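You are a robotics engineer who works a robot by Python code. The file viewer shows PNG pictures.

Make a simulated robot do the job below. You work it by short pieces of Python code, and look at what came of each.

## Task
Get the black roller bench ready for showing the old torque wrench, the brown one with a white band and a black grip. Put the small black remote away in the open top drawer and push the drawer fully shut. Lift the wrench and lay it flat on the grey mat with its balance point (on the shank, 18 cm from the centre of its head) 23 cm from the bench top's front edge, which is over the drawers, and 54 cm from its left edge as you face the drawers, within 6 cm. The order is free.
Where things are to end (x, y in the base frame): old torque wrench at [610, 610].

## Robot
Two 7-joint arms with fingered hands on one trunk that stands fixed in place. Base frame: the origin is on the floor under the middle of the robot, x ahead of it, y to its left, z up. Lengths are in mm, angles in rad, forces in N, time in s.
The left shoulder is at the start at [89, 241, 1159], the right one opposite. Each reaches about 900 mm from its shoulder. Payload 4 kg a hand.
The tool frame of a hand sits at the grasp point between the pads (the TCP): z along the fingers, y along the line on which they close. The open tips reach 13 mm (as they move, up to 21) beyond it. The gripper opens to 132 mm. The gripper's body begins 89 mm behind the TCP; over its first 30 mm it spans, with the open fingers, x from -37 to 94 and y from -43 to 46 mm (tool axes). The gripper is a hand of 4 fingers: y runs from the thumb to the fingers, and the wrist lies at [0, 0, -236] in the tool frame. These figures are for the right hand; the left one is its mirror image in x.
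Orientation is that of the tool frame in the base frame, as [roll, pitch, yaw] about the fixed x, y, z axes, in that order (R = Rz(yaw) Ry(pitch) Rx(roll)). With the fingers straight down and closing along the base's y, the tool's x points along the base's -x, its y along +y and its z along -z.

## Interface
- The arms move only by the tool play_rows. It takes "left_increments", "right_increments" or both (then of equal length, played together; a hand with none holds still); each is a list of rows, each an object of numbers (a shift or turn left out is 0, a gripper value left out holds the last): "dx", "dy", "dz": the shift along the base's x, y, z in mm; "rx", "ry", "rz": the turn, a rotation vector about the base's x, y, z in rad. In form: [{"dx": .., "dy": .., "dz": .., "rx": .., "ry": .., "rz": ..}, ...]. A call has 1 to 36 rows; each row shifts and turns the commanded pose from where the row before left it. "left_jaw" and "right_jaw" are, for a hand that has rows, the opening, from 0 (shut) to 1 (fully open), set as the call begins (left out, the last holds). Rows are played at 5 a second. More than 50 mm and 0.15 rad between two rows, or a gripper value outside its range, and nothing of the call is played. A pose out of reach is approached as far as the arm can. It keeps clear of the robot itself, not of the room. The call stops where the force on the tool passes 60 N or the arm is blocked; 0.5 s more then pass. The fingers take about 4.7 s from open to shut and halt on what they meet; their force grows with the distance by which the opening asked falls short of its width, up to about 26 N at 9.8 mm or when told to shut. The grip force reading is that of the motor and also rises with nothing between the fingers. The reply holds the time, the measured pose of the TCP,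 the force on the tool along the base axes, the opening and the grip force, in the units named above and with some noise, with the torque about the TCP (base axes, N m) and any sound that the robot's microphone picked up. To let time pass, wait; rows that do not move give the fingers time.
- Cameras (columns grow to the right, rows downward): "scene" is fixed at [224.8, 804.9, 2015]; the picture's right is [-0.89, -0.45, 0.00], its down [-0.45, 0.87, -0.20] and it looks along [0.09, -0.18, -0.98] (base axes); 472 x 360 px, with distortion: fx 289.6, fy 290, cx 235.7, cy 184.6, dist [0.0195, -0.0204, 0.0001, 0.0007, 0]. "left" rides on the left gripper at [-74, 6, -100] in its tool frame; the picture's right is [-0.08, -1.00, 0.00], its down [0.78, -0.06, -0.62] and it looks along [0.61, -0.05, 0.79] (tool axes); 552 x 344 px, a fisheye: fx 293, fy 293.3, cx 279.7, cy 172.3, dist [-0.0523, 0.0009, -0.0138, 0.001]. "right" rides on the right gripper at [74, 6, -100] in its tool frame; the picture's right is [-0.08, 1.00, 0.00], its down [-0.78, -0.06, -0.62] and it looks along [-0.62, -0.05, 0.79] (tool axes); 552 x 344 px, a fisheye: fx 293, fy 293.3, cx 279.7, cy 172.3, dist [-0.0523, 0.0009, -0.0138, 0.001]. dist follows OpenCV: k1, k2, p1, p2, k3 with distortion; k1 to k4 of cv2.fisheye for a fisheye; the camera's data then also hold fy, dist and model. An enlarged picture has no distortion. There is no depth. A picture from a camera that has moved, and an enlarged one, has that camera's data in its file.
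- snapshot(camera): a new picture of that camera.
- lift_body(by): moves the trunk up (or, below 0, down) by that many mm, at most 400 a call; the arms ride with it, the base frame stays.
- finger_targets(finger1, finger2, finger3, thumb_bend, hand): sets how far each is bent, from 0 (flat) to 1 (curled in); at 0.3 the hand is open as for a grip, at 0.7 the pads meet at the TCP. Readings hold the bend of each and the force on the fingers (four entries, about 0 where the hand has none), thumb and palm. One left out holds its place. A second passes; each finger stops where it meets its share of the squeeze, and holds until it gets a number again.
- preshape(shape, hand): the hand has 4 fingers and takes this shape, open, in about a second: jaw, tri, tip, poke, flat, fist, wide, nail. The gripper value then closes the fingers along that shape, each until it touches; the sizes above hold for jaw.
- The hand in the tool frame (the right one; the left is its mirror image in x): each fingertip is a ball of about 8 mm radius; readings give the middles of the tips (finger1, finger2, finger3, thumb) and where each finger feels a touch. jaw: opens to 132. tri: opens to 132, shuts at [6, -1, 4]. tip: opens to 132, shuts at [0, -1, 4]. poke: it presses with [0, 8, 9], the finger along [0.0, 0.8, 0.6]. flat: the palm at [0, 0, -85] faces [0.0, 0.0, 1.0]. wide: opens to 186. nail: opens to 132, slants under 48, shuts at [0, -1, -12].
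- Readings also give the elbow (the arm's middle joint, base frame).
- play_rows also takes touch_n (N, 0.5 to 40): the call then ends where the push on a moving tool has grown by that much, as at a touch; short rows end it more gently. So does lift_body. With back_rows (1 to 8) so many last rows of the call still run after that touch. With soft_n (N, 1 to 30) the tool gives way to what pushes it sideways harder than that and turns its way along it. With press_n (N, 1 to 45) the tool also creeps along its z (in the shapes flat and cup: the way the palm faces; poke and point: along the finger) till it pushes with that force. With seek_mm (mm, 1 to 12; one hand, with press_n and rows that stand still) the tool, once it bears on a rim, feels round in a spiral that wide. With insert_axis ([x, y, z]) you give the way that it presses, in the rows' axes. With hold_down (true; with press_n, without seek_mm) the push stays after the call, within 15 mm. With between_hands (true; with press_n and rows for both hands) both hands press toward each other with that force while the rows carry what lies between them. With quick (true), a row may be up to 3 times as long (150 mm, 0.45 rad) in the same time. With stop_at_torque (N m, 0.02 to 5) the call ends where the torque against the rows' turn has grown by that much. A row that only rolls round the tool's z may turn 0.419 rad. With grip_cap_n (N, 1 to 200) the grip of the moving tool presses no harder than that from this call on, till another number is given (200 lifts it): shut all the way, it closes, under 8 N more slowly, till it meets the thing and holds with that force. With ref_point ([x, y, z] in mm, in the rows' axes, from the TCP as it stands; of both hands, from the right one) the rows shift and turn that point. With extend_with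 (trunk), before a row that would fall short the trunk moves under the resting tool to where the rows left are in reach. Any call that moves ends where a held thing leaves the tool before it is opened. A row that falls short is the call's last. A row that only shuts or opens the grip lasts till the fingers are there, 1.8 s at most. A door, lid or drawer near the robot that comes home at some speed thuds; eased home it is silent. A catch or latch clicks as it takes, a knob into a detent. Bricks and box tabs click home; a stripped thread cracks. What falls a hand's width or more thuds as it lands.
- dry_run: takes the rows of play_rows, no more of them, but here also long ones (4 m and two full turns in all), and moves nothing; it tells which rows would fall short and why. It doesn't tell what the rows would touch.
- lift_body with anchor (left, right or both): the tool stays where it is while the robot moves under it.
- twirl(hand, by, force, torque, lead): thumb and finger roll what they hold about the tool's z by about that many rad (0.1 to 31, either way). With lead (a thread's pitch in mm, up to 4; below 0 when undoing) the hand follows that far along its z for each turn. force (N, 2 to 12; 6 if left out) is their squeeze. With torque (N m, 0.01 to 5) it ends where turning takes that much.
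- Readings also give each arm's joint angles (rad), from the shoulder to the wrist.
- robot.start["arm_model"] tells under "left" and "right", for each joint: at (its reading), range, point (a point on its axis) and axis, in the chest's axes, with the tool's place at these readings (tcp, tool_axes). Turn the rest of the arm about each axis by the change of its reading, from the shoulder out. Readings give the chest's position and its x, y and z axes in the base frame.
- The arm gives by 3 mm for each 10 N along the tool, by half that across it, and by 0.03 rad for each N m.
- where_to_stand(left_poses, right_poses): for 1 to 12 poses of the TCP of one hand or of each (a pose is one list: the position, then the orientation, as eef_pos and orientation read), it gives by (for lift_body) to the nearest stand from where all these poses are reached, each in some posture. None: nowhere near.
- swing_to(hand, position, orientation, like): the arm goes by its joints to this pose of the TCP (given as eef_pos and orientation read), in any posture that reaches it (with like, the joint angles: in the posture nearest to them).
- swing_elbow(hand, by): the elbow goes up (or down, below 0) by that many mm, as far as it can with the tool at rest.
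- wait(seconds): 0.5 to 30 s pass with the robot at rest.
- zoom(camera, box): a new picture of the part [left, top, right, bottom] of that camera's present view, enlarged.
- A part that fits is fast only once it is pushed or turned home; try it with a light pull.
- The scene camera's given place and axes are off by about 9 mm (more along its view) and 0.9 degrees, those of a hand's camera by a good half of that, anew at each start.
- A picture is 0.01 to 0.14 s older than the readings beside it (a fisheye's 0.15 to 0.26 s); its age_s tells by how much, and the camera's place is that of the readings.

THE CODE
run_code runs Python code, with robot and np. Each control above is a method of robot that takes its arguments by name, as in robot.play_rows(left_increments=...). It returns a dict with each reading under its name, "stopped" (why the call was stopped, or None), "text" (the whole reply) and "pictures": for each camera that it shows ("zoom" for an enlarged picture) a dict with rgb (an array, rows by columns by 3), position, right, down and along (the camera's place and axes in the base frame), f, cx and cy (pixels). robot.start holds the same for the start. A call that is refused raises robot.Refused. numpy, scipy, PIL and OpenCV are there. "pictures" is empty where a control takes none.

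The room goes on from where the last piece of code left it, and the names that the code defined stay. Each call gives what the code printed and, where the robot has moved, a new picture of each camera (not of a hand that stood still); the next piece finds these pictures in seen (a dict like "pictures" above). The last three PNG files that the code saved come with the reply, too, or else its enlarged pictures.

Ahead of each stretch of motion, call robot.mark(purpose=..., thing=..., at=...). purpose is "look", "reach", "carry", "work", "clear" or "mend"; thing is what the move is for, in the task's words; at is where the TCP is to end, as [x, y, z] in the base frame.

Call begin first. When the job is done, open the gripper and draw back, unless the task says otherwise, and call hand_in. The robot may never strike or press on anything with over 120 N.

Request:
begin()

```text
The code runs in /workdir/runs/start0.
clock: 0.0
left_eef_pos: [343.2, 456.4, 1176.5]
left_orientation: [-3.141, 0.0, -3.141]
left_contact_force: [0.7, -0.3, 0.7]
left_moment: [-0.02, -0.01, 0.02]
left_width: 131.7
left_grasp_force: 0.1
left_shape: jaw
left_bend: [0.3, 0.3, 0.3, 0.3]
left_finger forces: [0.0, 0.0, 0.0, 0.0, 0.0, 0.0]
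left_fingertips: [[-23.3, 74.0, 4.9], [0.7, 74.1, 5.4], [22.6, 74.2, 4.9], [0.0, -76.2, 4.4]]
left_joint angles: [2.96, -0.278, -1.086, 1.958, 0.442, -1.295, 0.386]
left_elbow: [210.5, 172.6, 1474.8]
right_eef_pos: [455.4, 55.8, 1165.9]
right_orientation: [-3.141, 0.0, -3.14]
right_contact_force: [0.2, 0.4, 0.5]
right_moment: [-0.03, -0.02, -0.01]
right_width: 132.0
right_grasp_force: 0.0
right_shape: jaw
right_bend: [0.3, 0.3, 0.3, 0.3]
right_finger forces: [0.0, 0.0, 0.1, 0.0, 0.0, 0.1]
right_fingertips: [[22.9, 73.9, 5.0], [0.0, 74.1, 5.8], [-22.7, 73.8, 4.8], [0.0, -75.0, 4.0]]
right_joint angles: [2.789, -0.059, 0.934, 1.463, -0.377, -1.335, -0.599]
right_elbow: [269.2, -193.6, 1447.0]
trunk travel left (down, up): [-173.0, 178.0]
chest position: [70.9, -0.4, 1161.6]
chest axes: [[0.9884, -0.0002, -0.1516], [0.0002, 1.0, 0.0], [0.1516, 0.0, 0.9884]]
at 0 s; pictures: scene, right, left
```

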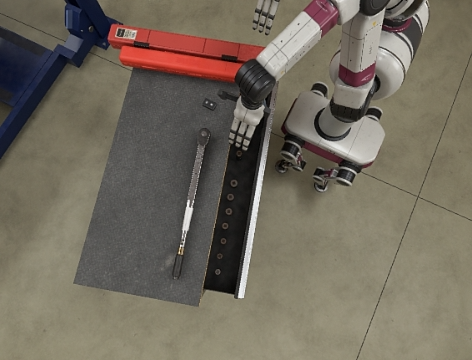

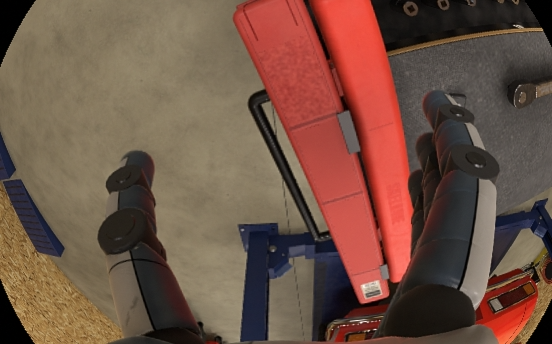

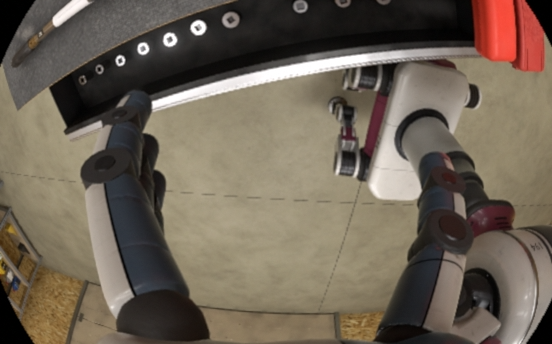

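```python
import numpy as np, cv2
from PIL import Image
print(robot.start.keys())
for k,p in robot.start['pictures'].items():
    print(k,{a:b for a,b in p.items() if a!='rgb'})
print(robot.start['arm_model'])
z1=robot.zoom(camera='scene',box=[50,10,330,330])
z2=robot.zoom(camera='scene',box=[180,70,280,170])
z3=robot.zoom(camera='scene',box=[150,170,280,320])
for z in (z1,z2,z3):
    p=z['pictures']['zoom']; print(p['rgb'].shape,{a:b for a,b in p.items() if a!='rgb'})
```

```text
dict_keys(['stopped', 'text', 'clock', 'left_eef_pos', 'left_orientation', 'left_contact_force', 'left_moment', 'left_width', 'left_grasp_force', 'left_shape', 'left_bend', 'left_finger forces', 'left_fingertips', 'left_joint angles', 'left_elbow', 'right_eef_pos', 'right_orientation', 'right_contact_force', 'right_moment', 'right_width', 'right_grasp_force', 'right_shape', 'right_bend', 'right_finger forces', 'right_fingertips', 'right_joint angles', 'right_elbow', 'trunk travel left (down, up)', 'chest position', 'chest axes', 'pictures', 'arm_model'])
scene {'position': array([ 224.8,  804.9, 2015. ]), 'right': array([-0.8908, -0.4543,  0.    ]), 'down': array([-0.4454,  0.8734, -0.1969]), 'along': array([ 0.0894, -0.1754, -0.9804]), 'f': 289.6, 'cx': 235.7, 'cy': 184.6, 'fy': 290.0, 'dist': array([ 0.0195, -0.0204,  0.0001,  0.0007,  0.    ]), 'model': 'radial', 'age_s': 0.114}
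right {'position': array([ 383.9,   63.1, 1265.7]), 'right': array([0.0787, 0.9969, 0.0019]), 'down': array([ 0.7853, -0.0632,  0.6159]), 'along': array([ 0.6141, -0.047 , -0.7879]), 'f': 293.0, 'cx': 279.7, 'cy': 172.3, 'fy': 293.3, 'dist': array([-0.0523,  0.0009, -0.0138,  0.001 ]), 'model': 'fisheye', 'age_s': 0.177}
left {'position': array([ 416.2,  462.8, 1277.8]), 'right': array([ 7.810e-02, -9.969e-01, -5.000e-04]), 'down': array([-0.7841, -0.0617,  0.6175]), 'along': array([-0.6157, -0.0478, -0.7865]), 'f': 293.0, 'cx': 279.7, 'cy': 172.3, 'fy': 293.3, 'dist': array([-0.0523,  0.0009, -0.0138,  0.001 ]), 'model': 'fisheye', 'age_s': 0.207}
{'left': {'at': [2.96008, -0.27751, -1.08542, 1.95843, 0.44087, -1.29434, 0.38624], 'range': [[-1.15192, 2.96706], [-0.40143, 2.56563], [-2.56563, 2.56563], [0.03491, 2.51327], [-2.86234, 2.86234], [-2.00713, 2.00713], [-3.00197, 3.00197]], 'point': [[20.0, 170.2, 0.0], [20.0, 241.2, 0.0], [37.9, 213.0, 97.4], [94.9, 173.0, 329.3], [146.1, 265.4, 336.0], [232.2, 457.4, 289.7], [240.5, 457.4, 235.3]], 'axis': [[0.0, -1.0, 0.0], [-0.9836, 0.0, 0.1806], [-0.1737, 0.274, -0.9459], [-0.8469, 0.4486, 0.2855], [-0.3996, -0.8911, 0.2149], [0.9156, -0.3768, 0.1404], [-0.1516, 0.0, 0.9884]], 'slides': [False, False, False, False, False, False, False], 'tcp': [268.0, 457.4, 56.1], 'tool_axes': [[-0.9884, 0.0001, -0.1516], [0.0001, 1.0, 0.0], [0.1516, 0.0, -0.9884]]}, 'right': {'at': [2.78869, -0.05882, 0.93305, 1.46171, -0.37751, -1.3357, -0.59795], 'range': [[-1.15192, 2.96706], [-0.40143, 2.56563], [-2.56563, 2.56563], [0.03491, 2.51327], [-2.86234, 2.86234], [-2.00713, 2.00713], [-3.00197, 3.00197]], 'point': [[20.0, -170.2, 0.0], [20.0, -241.2, 0.0], [55.5, -235.1, 96.4], [154.9, -196.6, 313.9], [222.0, -116.0, 328.2], [346.3, 57.1,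 296.6], [354.7, 57.1, 242.2]], 'axis': [[0.0, -1.0, 0.0], [0.9384, 0.0, -0.3457], [0.3451, 0.0588, 0.9367], [-0.766, 0.5944, 0.2449], [0.5767, 0.8037, -0.1467], [0.8167, -0.5632, 0.1256], [0.1522, 0.0002, -0.9884]], 'slides': [False, False, False, False, False, False, False], 'tcp': [382.3, 57.2, 63.0], 'tool_axes': [[-0.9884, 0.0003, -0.1522], [0.0002, 1.0, 0.0003], [0.1522, 0.0002, -0.9884]]}}
(357, 472, 3) {'position': array([ 224.8,  804.9, 2015. ]), 'right': array([-0.8908, -0.4543,  0.    ]), 'down': array([-0.4454,  0.8734, -0.1969]), 'along': array([ 0.0894, -0.1754, -0.9804]), 'f': 324.5, 'cx': 275.4, 'cy': 194.9, 'age_s': 0.114}
(357, 472, 3) {'position': array([ 224.8,  804.9, 2015. ]), 'right': array([-0.8908, -0.4543,  0.    ]), 'down': array([-0.4454,  0.8734, -0.1969]), 'along': array([ 0.0894, -0.1754, -0.9804]), 'f': 1038.3, 'cx': 256.3, 'cy': 409.2, 'age_s': 0.114}
(357, 472, 3) {'position': array([ 224.8,  804.9, 2015. ]), 'right': array([-0.8908, -0.4543,  0.    ]), 'down': array([-0.4454,  0.8734, -0.1969]), 'along': array([ 0.0894, -0.1754, -0.9804]), 'f': 692.8, 'cx': 285.3, 'cy': 34.7, 'age_s': 0.114}
at 0 s; pictures: 002_zoom.png, 003_zoom.png, 004_zoom.png
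```

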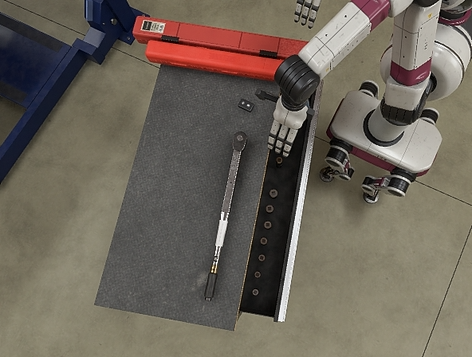

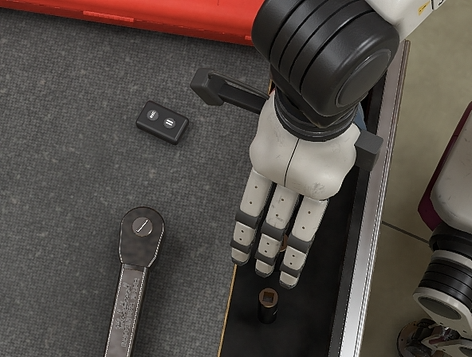

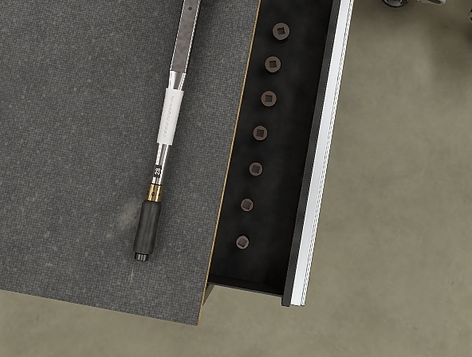

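```python
def ray(p,u,v):
    fy=p.get('fy',p['f'])
    K=np.array([[p['f'],0,p['cx']],[0,fy,p['cy']],[0,0,1.]])
    pt=np.array([[[u,v]]],float)
    m=p.get('model')
    if m=='fisheye': x,y=cv2.fisheye.undistortPoints(pt,K,np.array(p['dist']))[0,0]
    elif m=='radial': x,y=cv2.undistortPoints(pt,K,np.array(p['dist']))[0,0]
    else: x,y=(u-p['cx'])/p['f'],(v-p['cy'])/fy
    d=x*np.array(p['right'])+y*np.array(p['down'])+np.array(p['along'])
    return np.array(p['position'],float),d/np.linalg.norm(d)
def onz(p,u,v,z):
    o,d=ray(p,u,v); return o+d*(z-o[2])/d[2]
def tri(*rs):
    A=np.zeros((3,3));b=np.zeros(3)
    for o,d in rs:
        M=np.eye(3)-np.outer(d,d);A+=M;b+=M@o
    x=np.linalg.solve(A,b)
    return x,[np.linalg.norm(np.cross(x-o,d)) for o,d in rs]
def proj(p,X):
    d=np.array(X,float)-p['position']
    c=np.array([d@p['right'],d@p['down'],d@p['along']])
    fy=p.get('fy',p['f'])
    K=np.array([[p['f'],0,p['cx']],[0,fy,p['cy']],[0,0,1.]])
    m=p.get('model')
    if m=='fisheye':
        r=np.hypot(c[0],c[1]);th=np.arctan2(r,c[2]);k=p['dist']
        td=th*(1+k[0]*th**2+k[1]*th**4+k[2]*th**6+k[3]*th**8)
        return np.array([p['cx']+p['f']*td*c[0]/r,p['cy']+fy*td*c[1]/r])
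    if m=='radial': return cv2.projectPoints(c[None],np.zeros(3),np.zeros(3),K,np.array(p['dist']))[0][0,0]
    return np.array([p['cx']+p['f']*c[0]/c[2],p['cy']+fy*c[1]/c[2]])
def save(p,name,s=2):
    im=Image.fromarray(p['rgb'] if isinstance(p,dict) else p); im.resize((im.width*s,im.height*s),Image.LANCZOS).save(name)
np.set_printoptions(precision=3,suppress=True)
S0=robot.start['pictures']
Z1,Z2,Z3=[z['pictures']['zoom'] for z in (z1,z2,z3)]
ZR=robot.zoom(camera='right',box=[380,0,552,150])['pictures']['zoom']
ZL=robot.zoom(camera='left',box=[0,0,220,150])['pictures']['zoom']
ZL2=robot.zoom(camera='left',box=[220,0,552,130])['pictures']['zoom']
save(ZR,'a.png');save(ZL,'b.png');save(ZL2,'c.png')
for p in (ZR,ZL,ZL2): print(p['rgb'].shape,{a:b for a,b in p.items() if a!='rgb'})
```

```text
(552, 552, 3) {'position': array([ 383.9,   63.1, 1265.7]), 'right': array([0.079, 0.997, 0.002]), 'down': array([ 0.785, -0.063,  0.616]), 'along': array([ 0.614, -0.047, -0.788]), 'f': 267.3, 'cx': -21.5, 'cy': 573.1, 'age_s': 0.177}
(552, 552, 3) {'position': array([ 416.2,  462.8, 1277.8]), 'right': array([ 0.078, -0.997, -0.001]), 'down': array([-0.784, -0.062,  0.618]), 'along': array([-0.616, -0.048, -0.786]), 'f': 267.0, 'cx': 572.4, 'cy': 572.4, 'age_s': 0.207}
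(552, 552, 3) {'position': array([ 416.2,  462.8, 1277.8]), 'right': array([ 0.078, -0.997, -0.001]), 'down': array([-0.784, -0.062,  0.618]), 'along': array([-0.616, -0.048, -0.786]), 'f': 231.3, 'cx': 55.8, 'cy': 495.8, 'age_s': 0.207}
at 0 s; pictures: a.png, b.png, c.png
```

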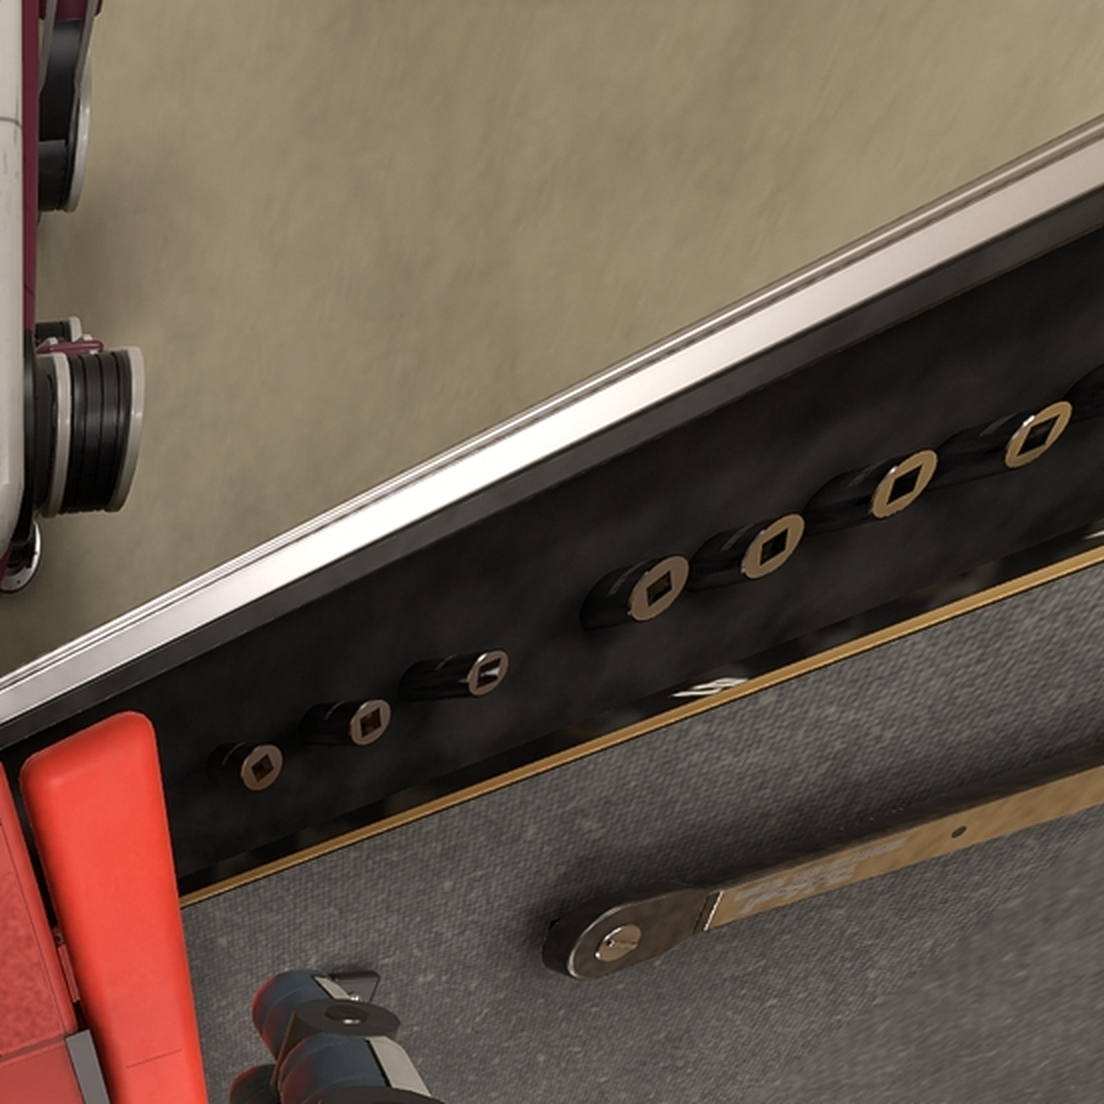

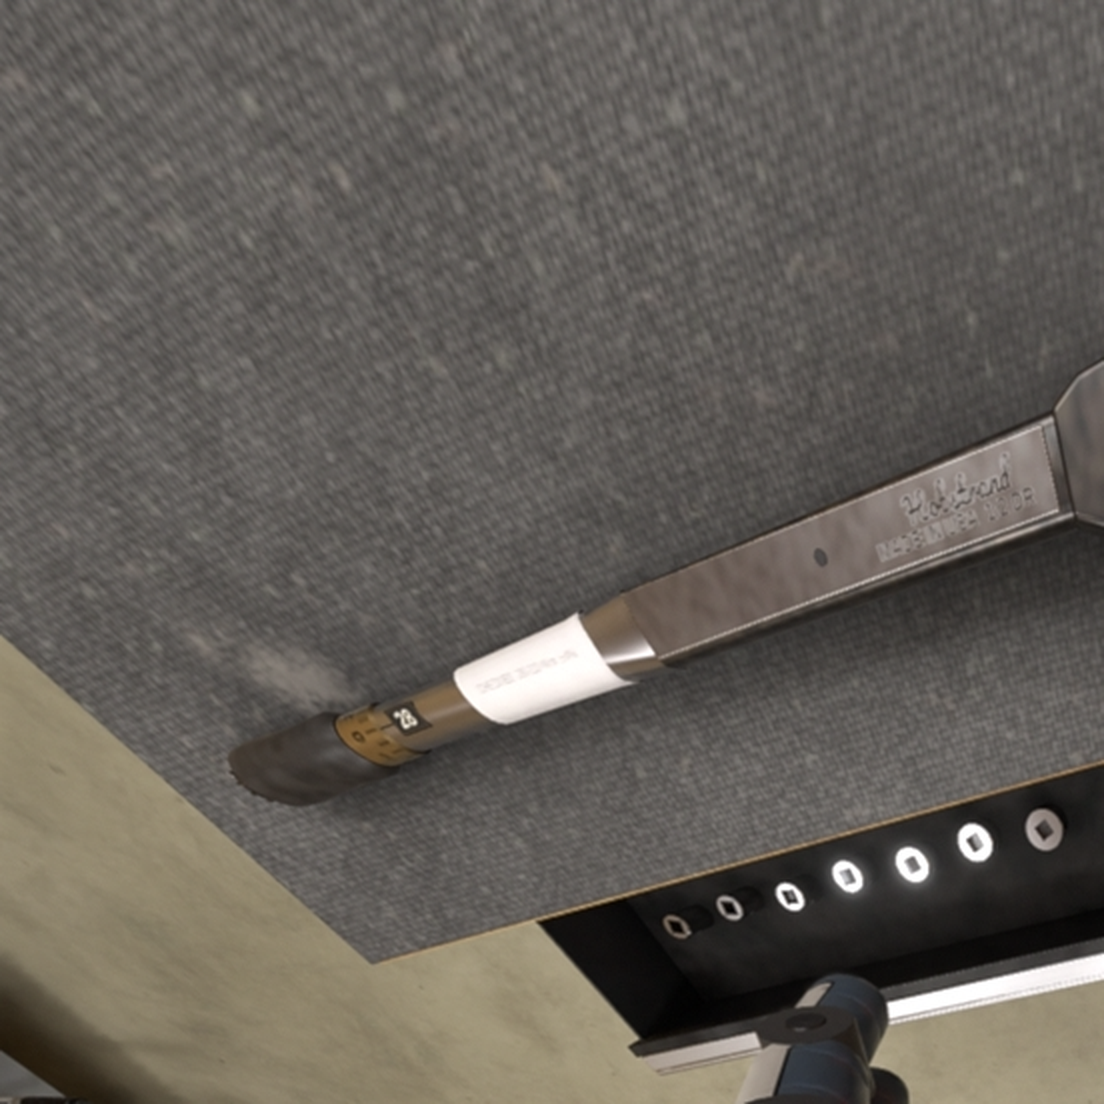

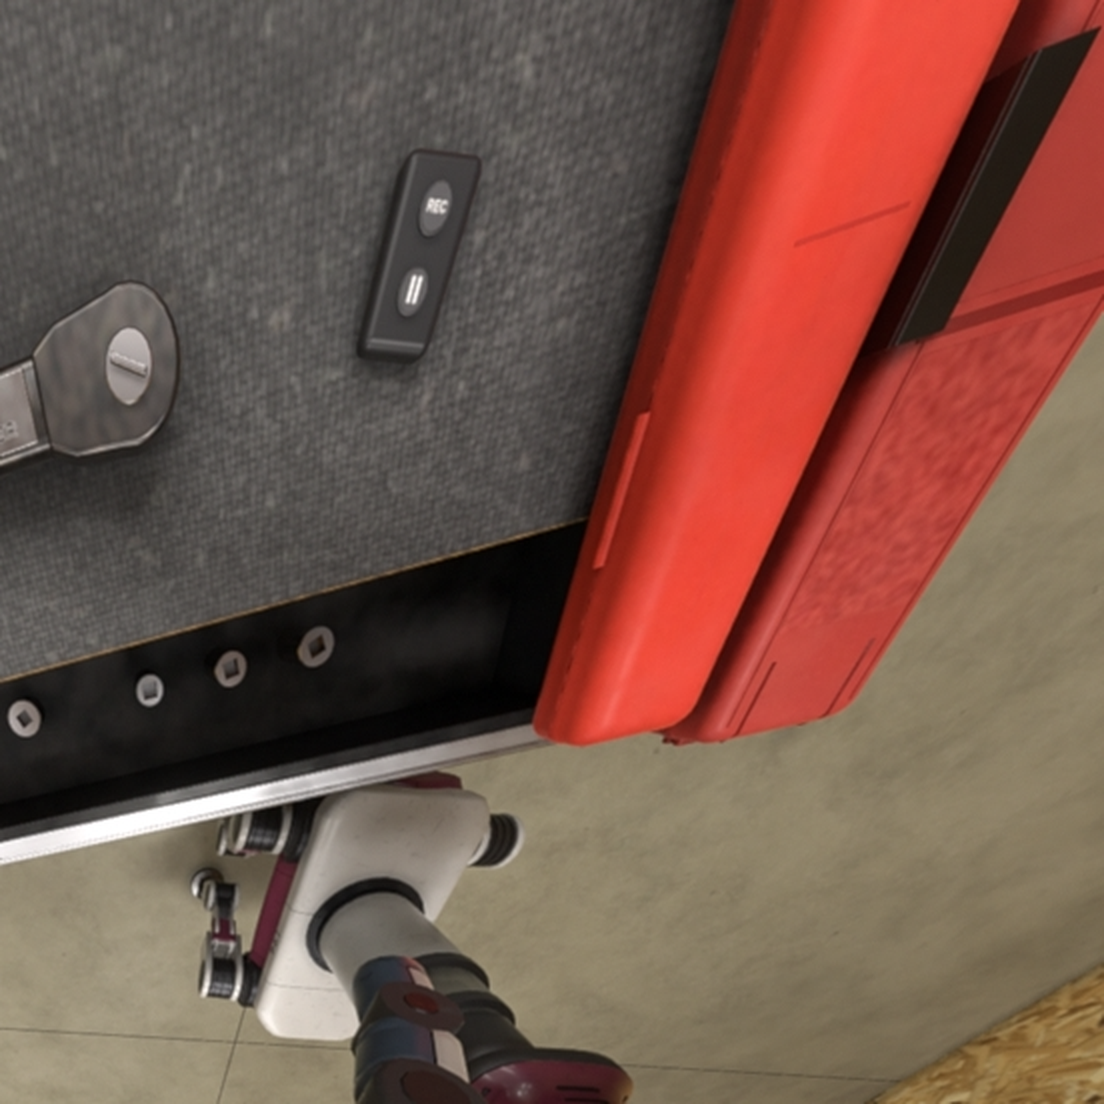

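```python
def h(p,u,v): return ray(p,(u+.5)/2-.5,(v+.5)/2-.5)
print('head',tri(ray(Z2,142,227),h(ZR,618,943),h(ZL2,128,365)), tri(h(ZR,618,943),h(ZL2,128,365)))
print('rec',tri(ray(Z2,152,116),h(ZL2,436,207)))
print('pause',tri(ray(Z2,169,123),h(ZL2,413,291)))
print('dot',tri(h(ZR,959,831),h(ZL,820,556)))
print('28',tri(ray(Z3,157,171),h(ZL,405,718)))
print('corner',tri(ray(Z3,197,325),h(ZL,374,964)))
s3=[(281,31),(273,64),(269,98),(260,133),(256,169),(247,204),(242,242)]
sl=[(1044,829),(974,842),(911,863),(847,875),(789,895),(729,907),(677,926)]
sr=[(659,589),(774,545),(904,484),(1038,434)]
for i,(a,b) in enumerate(zip(s3,sl)):
    print('sock',tri(ray(Z3,*a),h(ZL,*b)), tri(h(ZR,*sr[i]),h(ZL,*b)) if i<4 else '')
for a,b in zip([(487,672),(370,721),(261,767)],[(149,689),(230,667),(315,646)]):
    print('sock',tri(h(ZR,*a),h(ZL2,*b)))
Z4=robot.zoom(camera='scene',box=[175,85,245,145])['pictures']['zoom']
Z5=robot.zoom(camera='scene',box=[185,255,255,315])['pictures']['zoom']
Z6=robot.zoom(camera='scene',box=[170,150,270,230])['pictures']['zoom']
save(Z4,'a.png');save(Z5,'b.png');save(Z6,'c.png')
```

```text
head (array([524.998, 473.125, 915.768]), [np.float64(11.626268713138087), np.float64(3.015238510903653), np.float64(12.890200858388548)]) (array([516.753, 462.788, 927.735]), [np.float64(3.437220255228869), np.float64(3.4372202552286844)])
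rec (array([674.276, 249.044, 657.132]), [np.float64(3.4162496048177258), np.float64(3.416249604817883)])
pause (array([673.683, 213.882, 566.576]), [np.float64(0.10245206375369977), np.float64(0.10245206375365151)])
dot (array([468.358, 613.134, 925.701]), [np.float64(3.678718425704007), np.float64(3.6787184257038064)])
28 (array([397.833, 891.278, 886.004]), [np.float64(11.843378409185759), np.float64(11.84337840918567)])
corner (array([ 230.662, 1071.196,  853.925]), [np.float64(12.931795675659579), np.float64(12.931795675659837)])
sock (array([344.292, 559.43 , 702.838]), [np.float64(13.4976435054648), np.float64(13.497643505464666)]) (array([343.546, 543.996, 749.155]), [np.float64(3.525025521279355), np.float64(3.5250255212793817)])
sock (array([328.443, 624.904, 703.587]), [np.float64(12.99935287543686), np.float64(12.999352875436841)]) (array([328.409, 605.313, 748.377]), [np.float64(3.157009956141696), np.float64(3.157009956141687)])
sock (array([305.527, 686.961, 704.343]), [np.float64(12.52479299614016), np.float64(12.524792996140176)]) (array([307.598, 662.51 , 750.088]), [np.float64(3.0083944723853913), np.float64(3.0083944723852785)])
sock (array([289.844, 752.999, 701.24 ]), [np.float64(13.160422044877691), np.float64(13.16042204487743)]) (array([293.554, 720.575, 752.365]), [np.float64(2.782116887827539), np.float64(2.782116887827485)])
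sock (array([266.171, 815.767, 700.96 ]), [np.float64(12.705031225670183), np.float64(12.7050312256702)]) 
sock (array([250.944, 879.288, 702.926]), [np.float64(13.363557429195001), np.float64(13.363557429195069)]) 
sock (array([227.199, 943.099, 700.161]), [np.float64(14.06619262160219), np.float64(14.06619262160237)]) 
sock (array([379.119, 426.27 , 780.498]), [np.float64(2.885496169457086), np.float64(2.8854961694571606)])
sock (array([400.338, 357.17 , 780.059]), [np.float64(2.3980892934165623), np.float64(2.39808929341659)])
sock (array([421.146, 287.304, 779.381]), [np.float64(2.889104469145146), np.float64(2.8891044691450594)])
at 0 s; pictures: a.png, b.png, c.png
```

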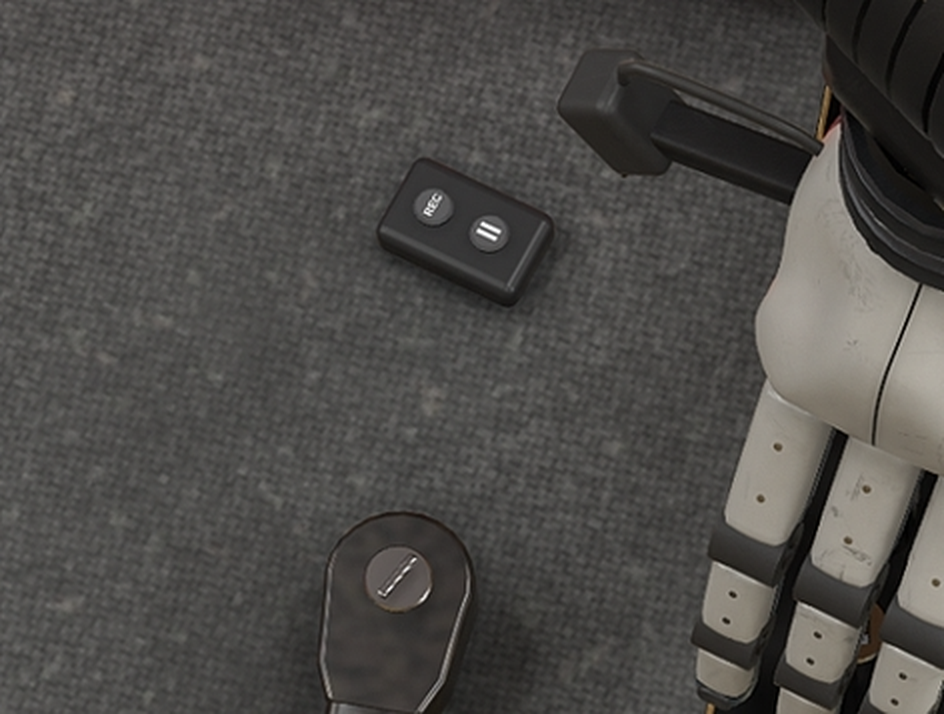

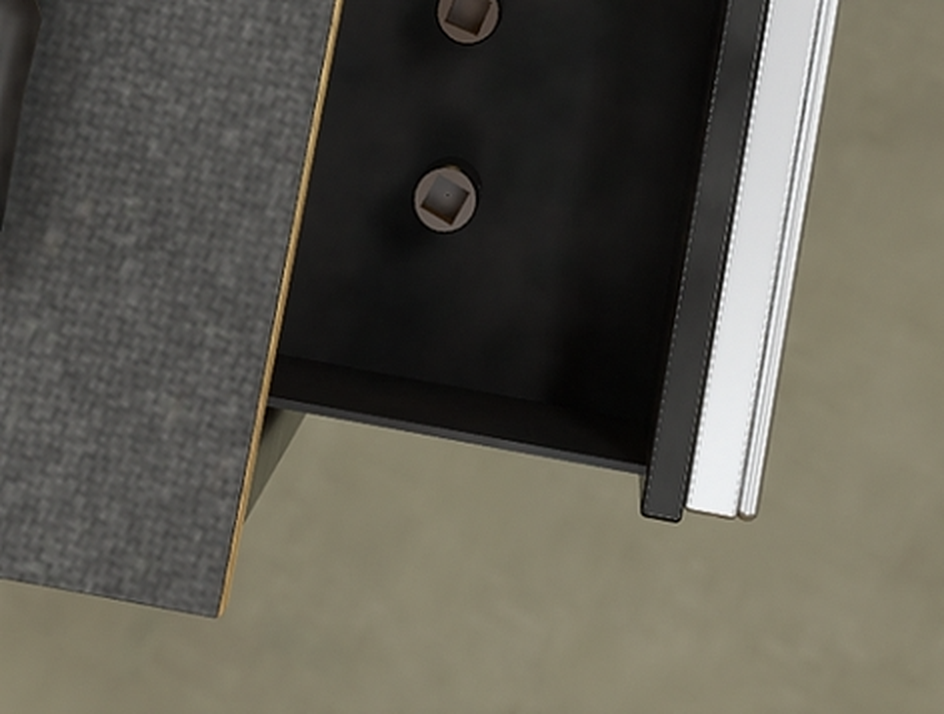

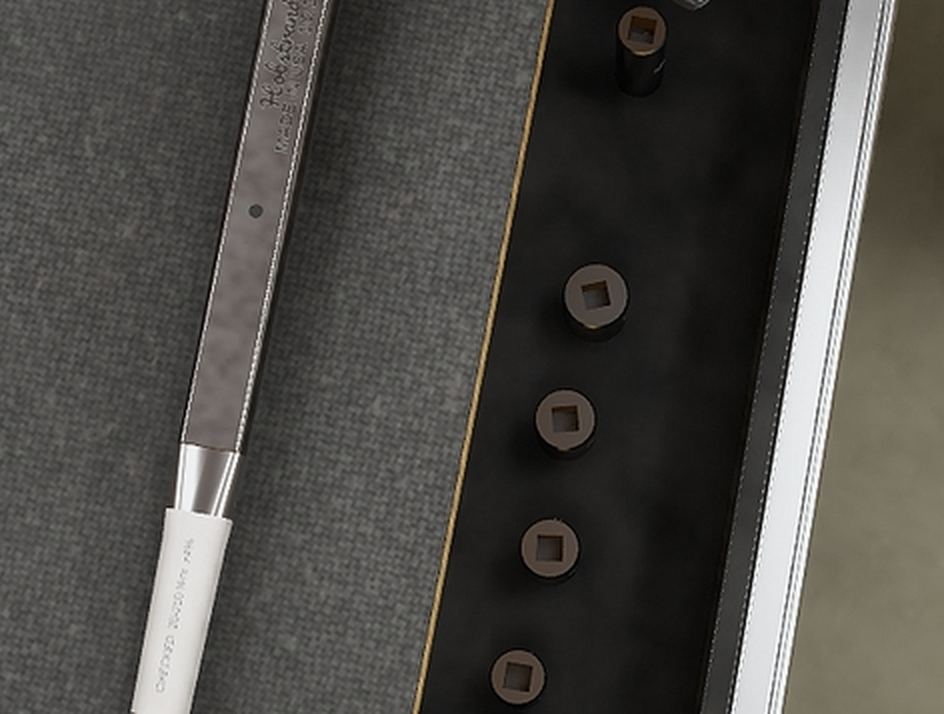

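```python
def zm(c,b): 
    p=robot.zoom(camera=c,box=b)['pictures']['zoom']; p['cam']=c; return p
for p,c in [(Z1,'scene'),(Z2,'scene'),(Z3,'scene'),(Z4,'scene'),(Z5,'scene'),(Z6,'scene'),(ZR,'right'),(ZL,'left'),(ZL2,'left')]: p['cam']=c
for c in S0: S0[c]['cam']=c
Z7=zm('scene',[270,110,440,230]); ZL3=zm('left',[310,50,470,220]); ZR2=zm('right',[220,130,420,320])
save(Z7,'a.png');save(ZL3,'b.png');save(ZR2,'c.png')
```

```text
at 0 s; pictures: a.png, b.png, c.png
```

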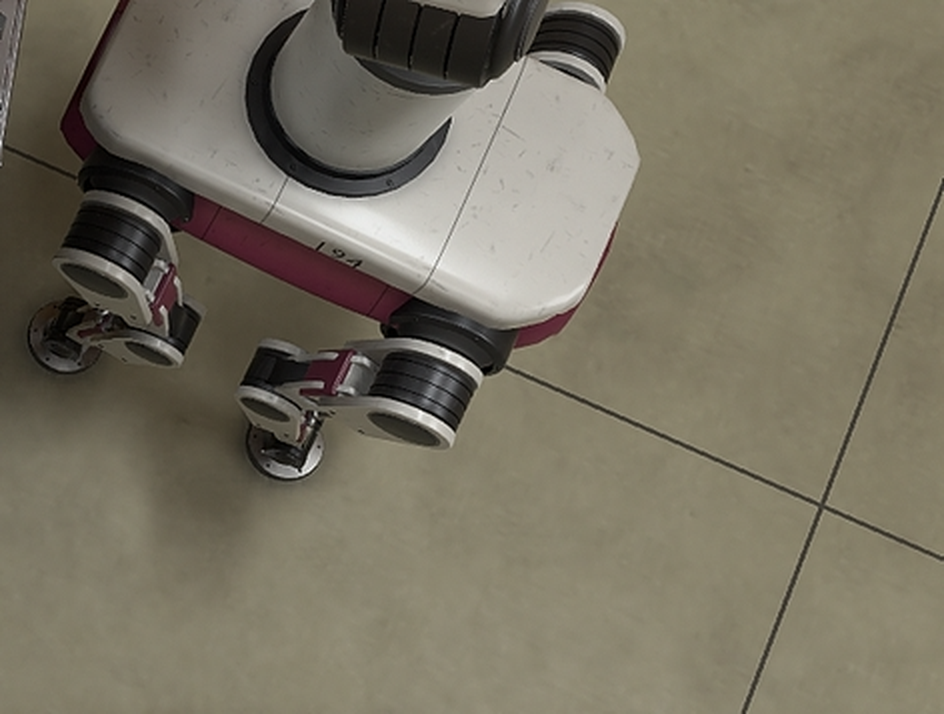

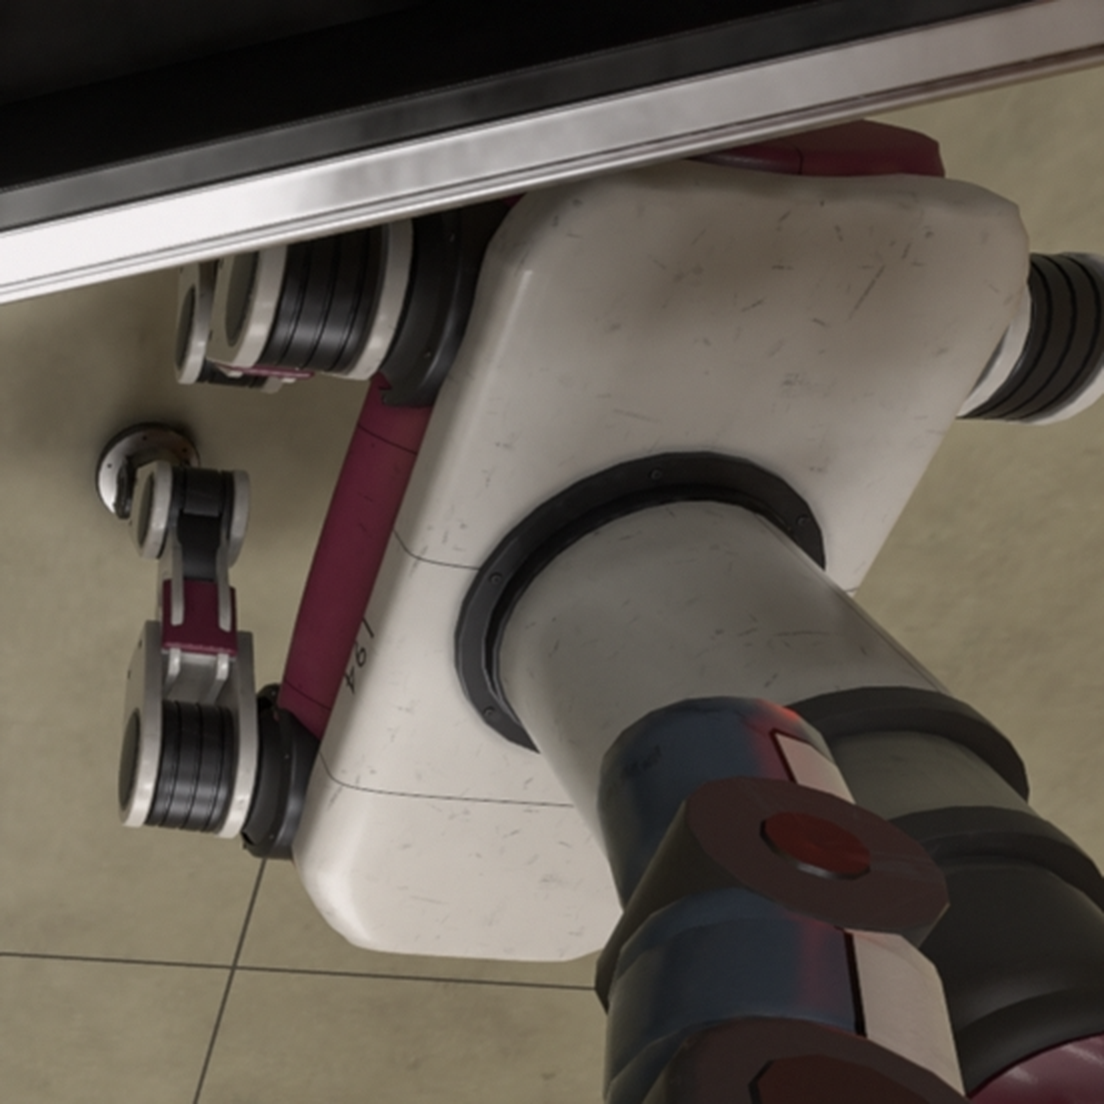

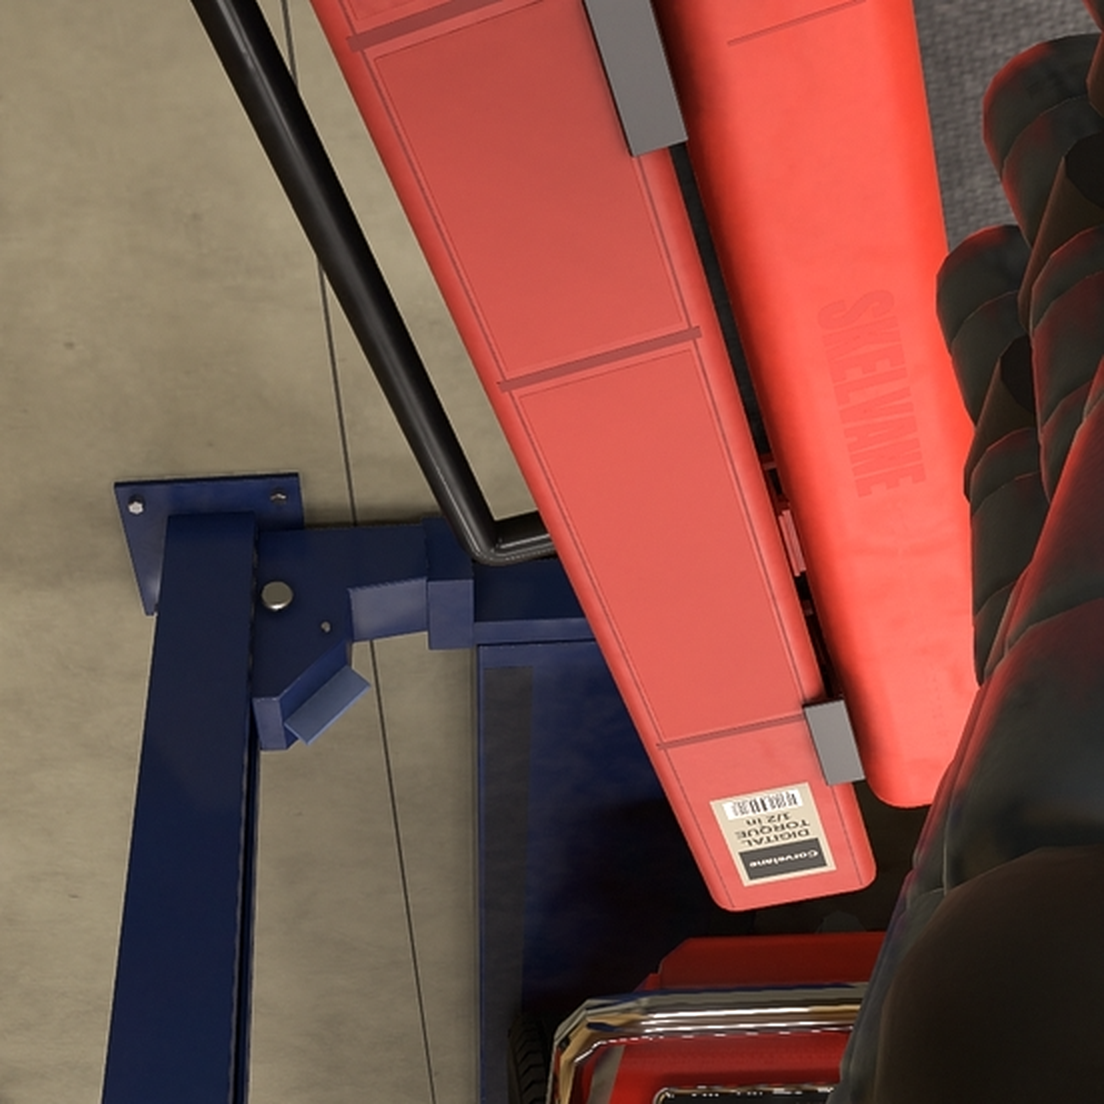

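```python
Z8=zm('scene',[50,0,190,100]); Z9=zm('scene',[170,10,300,110]); Z10=zm('scene',[155,215,250,290])
save(Z8,'a.png');save(Z9,'b.png');save(Z10,'c.png')
```

```text
at 0 s; pictures: a.png, b.png, c.png
```

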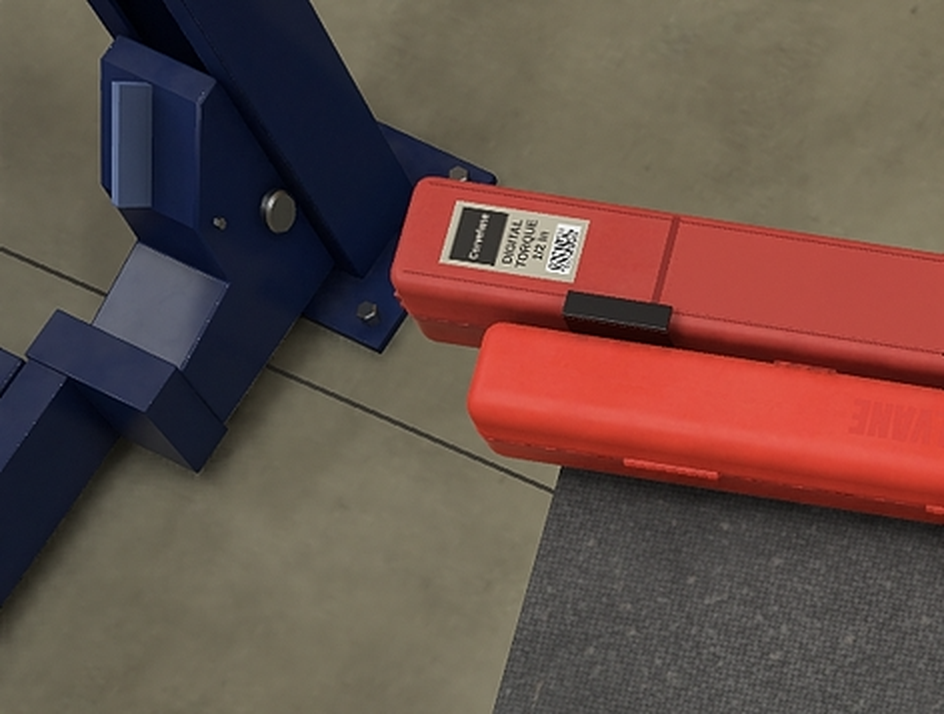

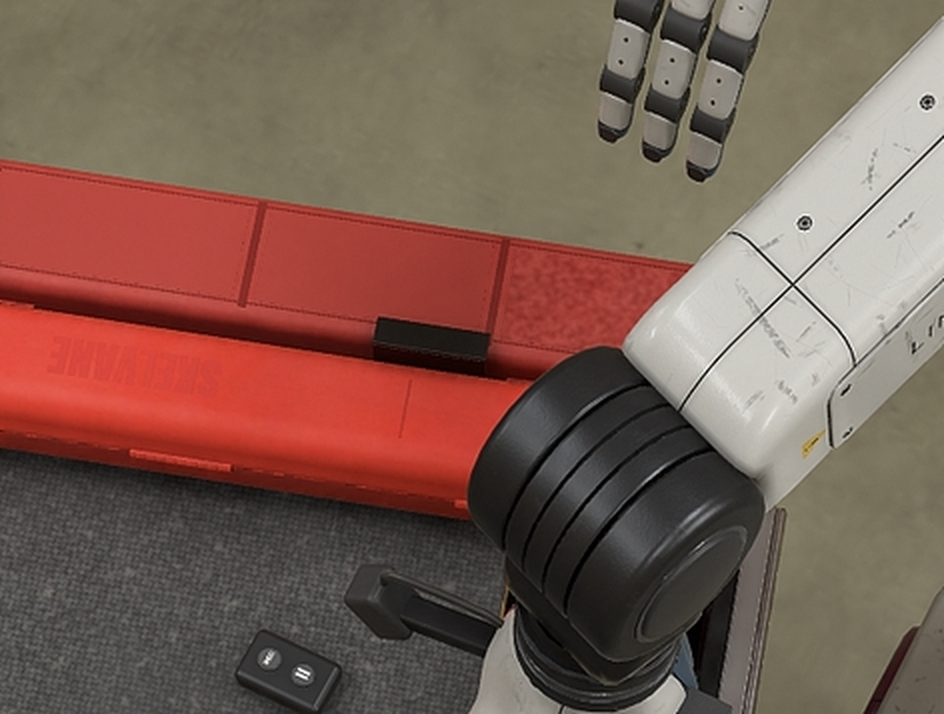

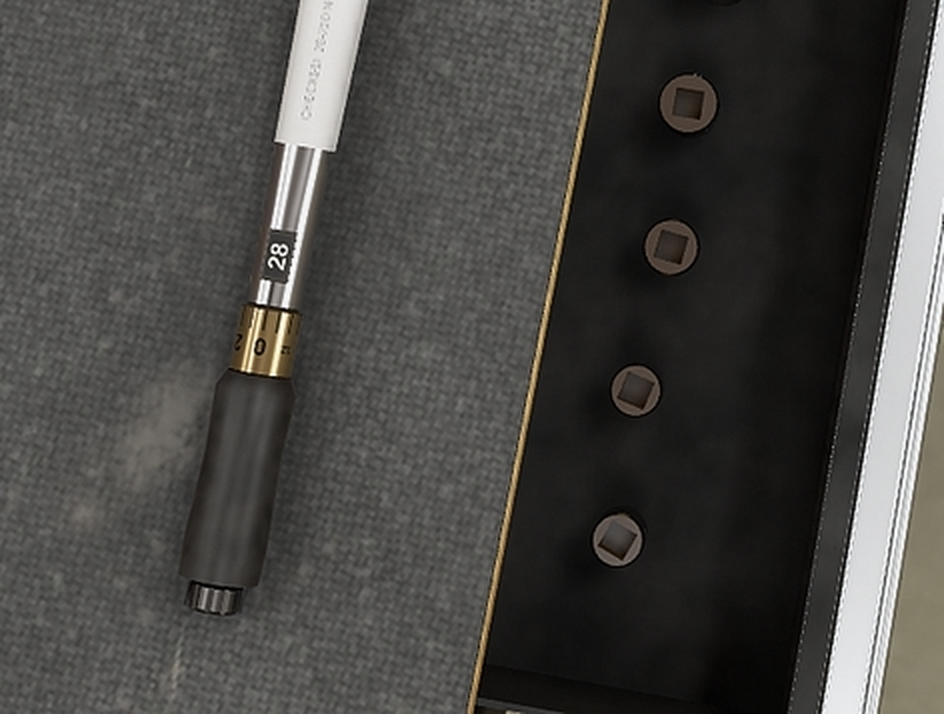

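```python
from scipy.optimize import least_squares
from scipy.spatial.transform import Rotation as Rot
def H(u,v): return ((u+.5)/2-.5,(v+.5)/2-.5)
OBS=[]
def ob(n,*a):
    for p,u,v in a: OBS.append((n,p,H(u,v)))
ob('head',(Z4,398,579),(ZR,618,943),(ZL2,128,365))
ob('rec',(Z4,433,206),(ZL2,436,207))
ob('pause',(Z4,489,232),(ZL2,413,291))
ob('dot',(Z6,255,211),(ZR,959,831),(ZL,820,556))
ob('28',(Z10,278,256),(ZL,405,718))
ob('0',(Z10,260,347),(ZL,358,736))
ob('corner',(Z5,220,617),(ZL,374,964))
ob('s0',(Z6,596,295),(ZR,659,589),(ZL,1044,829))
ob('s1',(Z6,565,419),(ZR,774,545),(ZL,974,842))
ob('s2',(Z6,549,548),(ZR,904,484),(ZL,911,863))
ob('s3',(Z6,518,677),(ZR,1038,434),(ZL,847,875))
ob('s4',(Z10,671,247),(ZL,789,895))
ob('s5',(Z10,636,390),(ZL,729,907))
ob('s6',(Z10,618,540),(ZL,677,926))
ob('t0',(Z6,642,30),(ZR,487,672),(ZL2,149,689))
ob('t1',(ZR,370,721),(ZL2,230,667))
ob('t2',(ZR,261,767),(ZL2,315,646))
ob('floor',(Z7,822,506),(ZL3,234,967))
ob('screwA',(Z7,295,168),(ZL3,495,579))
ob('screwB',(Z7,390,183),(ZL3,490,712))
ob('nine',(Z7,337,254),(ZL3,361,655))
ob('lab1',(Z8,457,201),(ZR2,744,886))
ob('lab2',(Z8,440,261),(ZR2,836,869))
ob('lab3',(Z8,589,220),(ZR2,710,801))
ob('lab4',(Z8,574,282),(ZR2,806,782))
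ob('pin',(Z8,277,210),(ZR2,277,597))
ob('bolt1',(Z8,366,311),(ZR2,279,497))
ob('bolt2',(Z8,457,174),(ZR2,135,507))
ob('line1',(Z9,410,380),(ZR2,728,43),(ZL2,909,204))
ob('line2',(Z9,400,438),(ZR2,864,2),(ZL2,795,244))
SIG={'scene':(7,7,12,0.012),'left':(3.5,3.5,5,0.007),'right':(3.5,3.5,5,0.007)}
CAL={c:np.zeros(6) for c in SIG}
def cor(p,cal=None):
    c=(cal or CAL)[p['cam']]
    R=np.array([p['right'],p['down'],p['along']],float).T
    q=dict(p); q['position']=np.array(p['position'])+R@c[:3]
    R2=R@Rot.from_rotvec(c[3:]).as_matrix()
    q['right'],q['down'],q['along']=R2.T
    return q
EXTRA=[lambda P:[P['floor'][2]/1.0]]
def ba():
    global CAL,P
    names=list(dict.fromkeys(o[0] for o in OBS))
    X0=[tri(*[ray(cor(p),*uv) for n,p,uv in OBS if n==m])[0] for m in names]
    loc=[]
    for n,p,uv in OBS:
        R=np.array([p['right'],p['down'],p['along']],float).T
        loc.append((R,np.linalg.solve(R,ray(p,*uv)[1])))
    def f(x):
        cal={c:x[6*i:6*i+6] for i,c in enumerate(SIG)}
        Rc={c:Rot.from_rotvec(cal[c][3:]).as_matrix() for c in cal}
        P=dict(zip(names,x[18:].reshape(-1,3)))
        r=[]
        for (n,p,uv),(R,dl) in zip(OBS,loc):
            c=p['cam'];o=p['position']+R@cal[c][:3];d=R@Rc[c]@dl
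            e=P[n]-o;e/=np.linalg.norm(e)
            r+=list((e-d/np.linalg.norm(d))/(0.0008 if c=='scene' else 0.0015))
        for c in SIG:
            s=SIG[c]; r+=list(cal[c]/np.array([s[0],s[1],s[2],s[3],s[3],s[3]]))
        for e in EXTRA: r+=list(e(P))
        return np.array(r)
    s=least_squares(f,np.r_[np.concatenate([CAL[c] for c in SIG]),np.ravel(X0)],x_scale='jac')
    cov=np.sqrt(np.diag(np.linalg.inv(s.jac.T@s.jac)))
    CAL={c:s.x[6*i:6*i+6] for i,c in enumerate(SIG)}
    P=dict(zip(names,s.x[18:].reshape(-1,3)))
    print('cost',s.cost,CAL)
    res=np.linalg.norm(s.fun[:3*len(OBS)].reshape(-1,3),axis=1)
    for i,n in enumerate(names): print(n,P[n].round(1),cov[18+3*i:21+3*i].round(1),[round(float(r),1) for r,o in zip(res,OBS) if o[0]==n])
ba()
```

```text
cost 7.334456433246406 {'scene': array([ 3.987,  0.86 , 12.168,  0.008,  0.011, -0.002]), 'left': array([-1.992, -1.641, -4.158,  0.001, -0.009, -0.004]), 'right': array([-1.85 , -0.783, -2.44 ,  0.   , -0.002, -0.005])}
head [519.4 468.6 920.7] [3.4 3.3 4.1] [0.2, 0.1, 0.1]
rec [581.2 333.6 893.3] [ 5.5  5.  11.7] [0.0, 0.0]
pause [559.5 333.1 892.3] [ 5.8  5.8 14.2] [0.2, 0.1]
dot [470.6 625.  915.5] [3.5 3.8 4.3] [0.5, 0.3, 0.3]
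28 [392.6 874.7 908.3] [4.1 5.2 4.7] [0.3, 0.3]
0 [382.1 907.9 907.8] [4.2 5.4 4.7] [0.2, 0.2]
corner [ 230.7 1051.4  875.4] [4.9 6.3 5.2] [0.1, 0.1]
s0 [340.9 555.3 731. ] [4.  4.  5.1] [0.5, 0.8, 0.3]
s1 [325.5 618.8 730.4] [4.1 4.2 5.2] [0.3, 0.3, 0.4]
s2 [303.4 679.5 730.2] [4.2 4.5 5.2] [0.4, 0.2, 0.3]
s3 [288.1 742.2 729.8] [4.4 4.8 5.3] [0.4, 0.1, 0.3]
s4 [265.4 803.  729.3] [4.6 5.1 5.5] [0.5, 0.5]
s5 [250.  865.5 729.6] [4.8 5.5 5.6] [0.1, 0.1]
s6 [227.1 926.3 728.2] [5.  5.8 5.7] [0.1, 0.1]
t0 [378.3 432.2 767.1] [3.7 3.5 4.8] [0.6, 0.1, 0.5]
t1 [400.3 361.4 766.7] [3.6 3.4 4.9] [0.7, 0.6]
t2 [421.7 289.8 766.2] [3.6 3.4 5. ] [0.2, 0.2]
floor [-785.6  -87.6    0. ] [10.3  9.   1. ] [0.0, 0.0]
screwA [ 54.2  85.  566.4] [5.5 5.4 7.1] [0.2, 0.2]
screwB [-31.1  58.7 569. ] [5.9 5.5 6.8] [0.4, 0.4]
nine [-20.3 129.3 532.3] [5.9 5.3 7. ] [0.3, 0.4]
lab1 [1056.   227.1  942.9] [6.4 4.2 5.7] [0.4, 0.3]
lab2 [1041.6  269.2  943.6] [6.2 4.1 5.6] [0.2, 0.2]
lab3 [976.1 201.5 942.4] [5.8 3.9 5.4] [0.3, 0.3]
lab4 [962.  243.1 942.5] [5.6 3.9 5.3] [0.0, 0.0]
pin [1824.3  -91.   174.4] [21.  10.4 20.5] [0.1, 0.2]
bolt1 [1773.4  -86.9   48.9] [21.4 10.7 23.1] [0.2, 0.3]
bolt2 [1775.  -285.5   51.9] [22.9 13.3 24.7] [0.1, 0.1]
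line1 [575.8 163.8 939.9] [3.4 3.1 4.2] [0.7, 0.5, 0.3]
line2 [564.9 199.3 940. ] [3.4 3.1 4.1] [0.2, 0.7, 0.6]
at 0 s; pictures: none, as the robot has not moved
```

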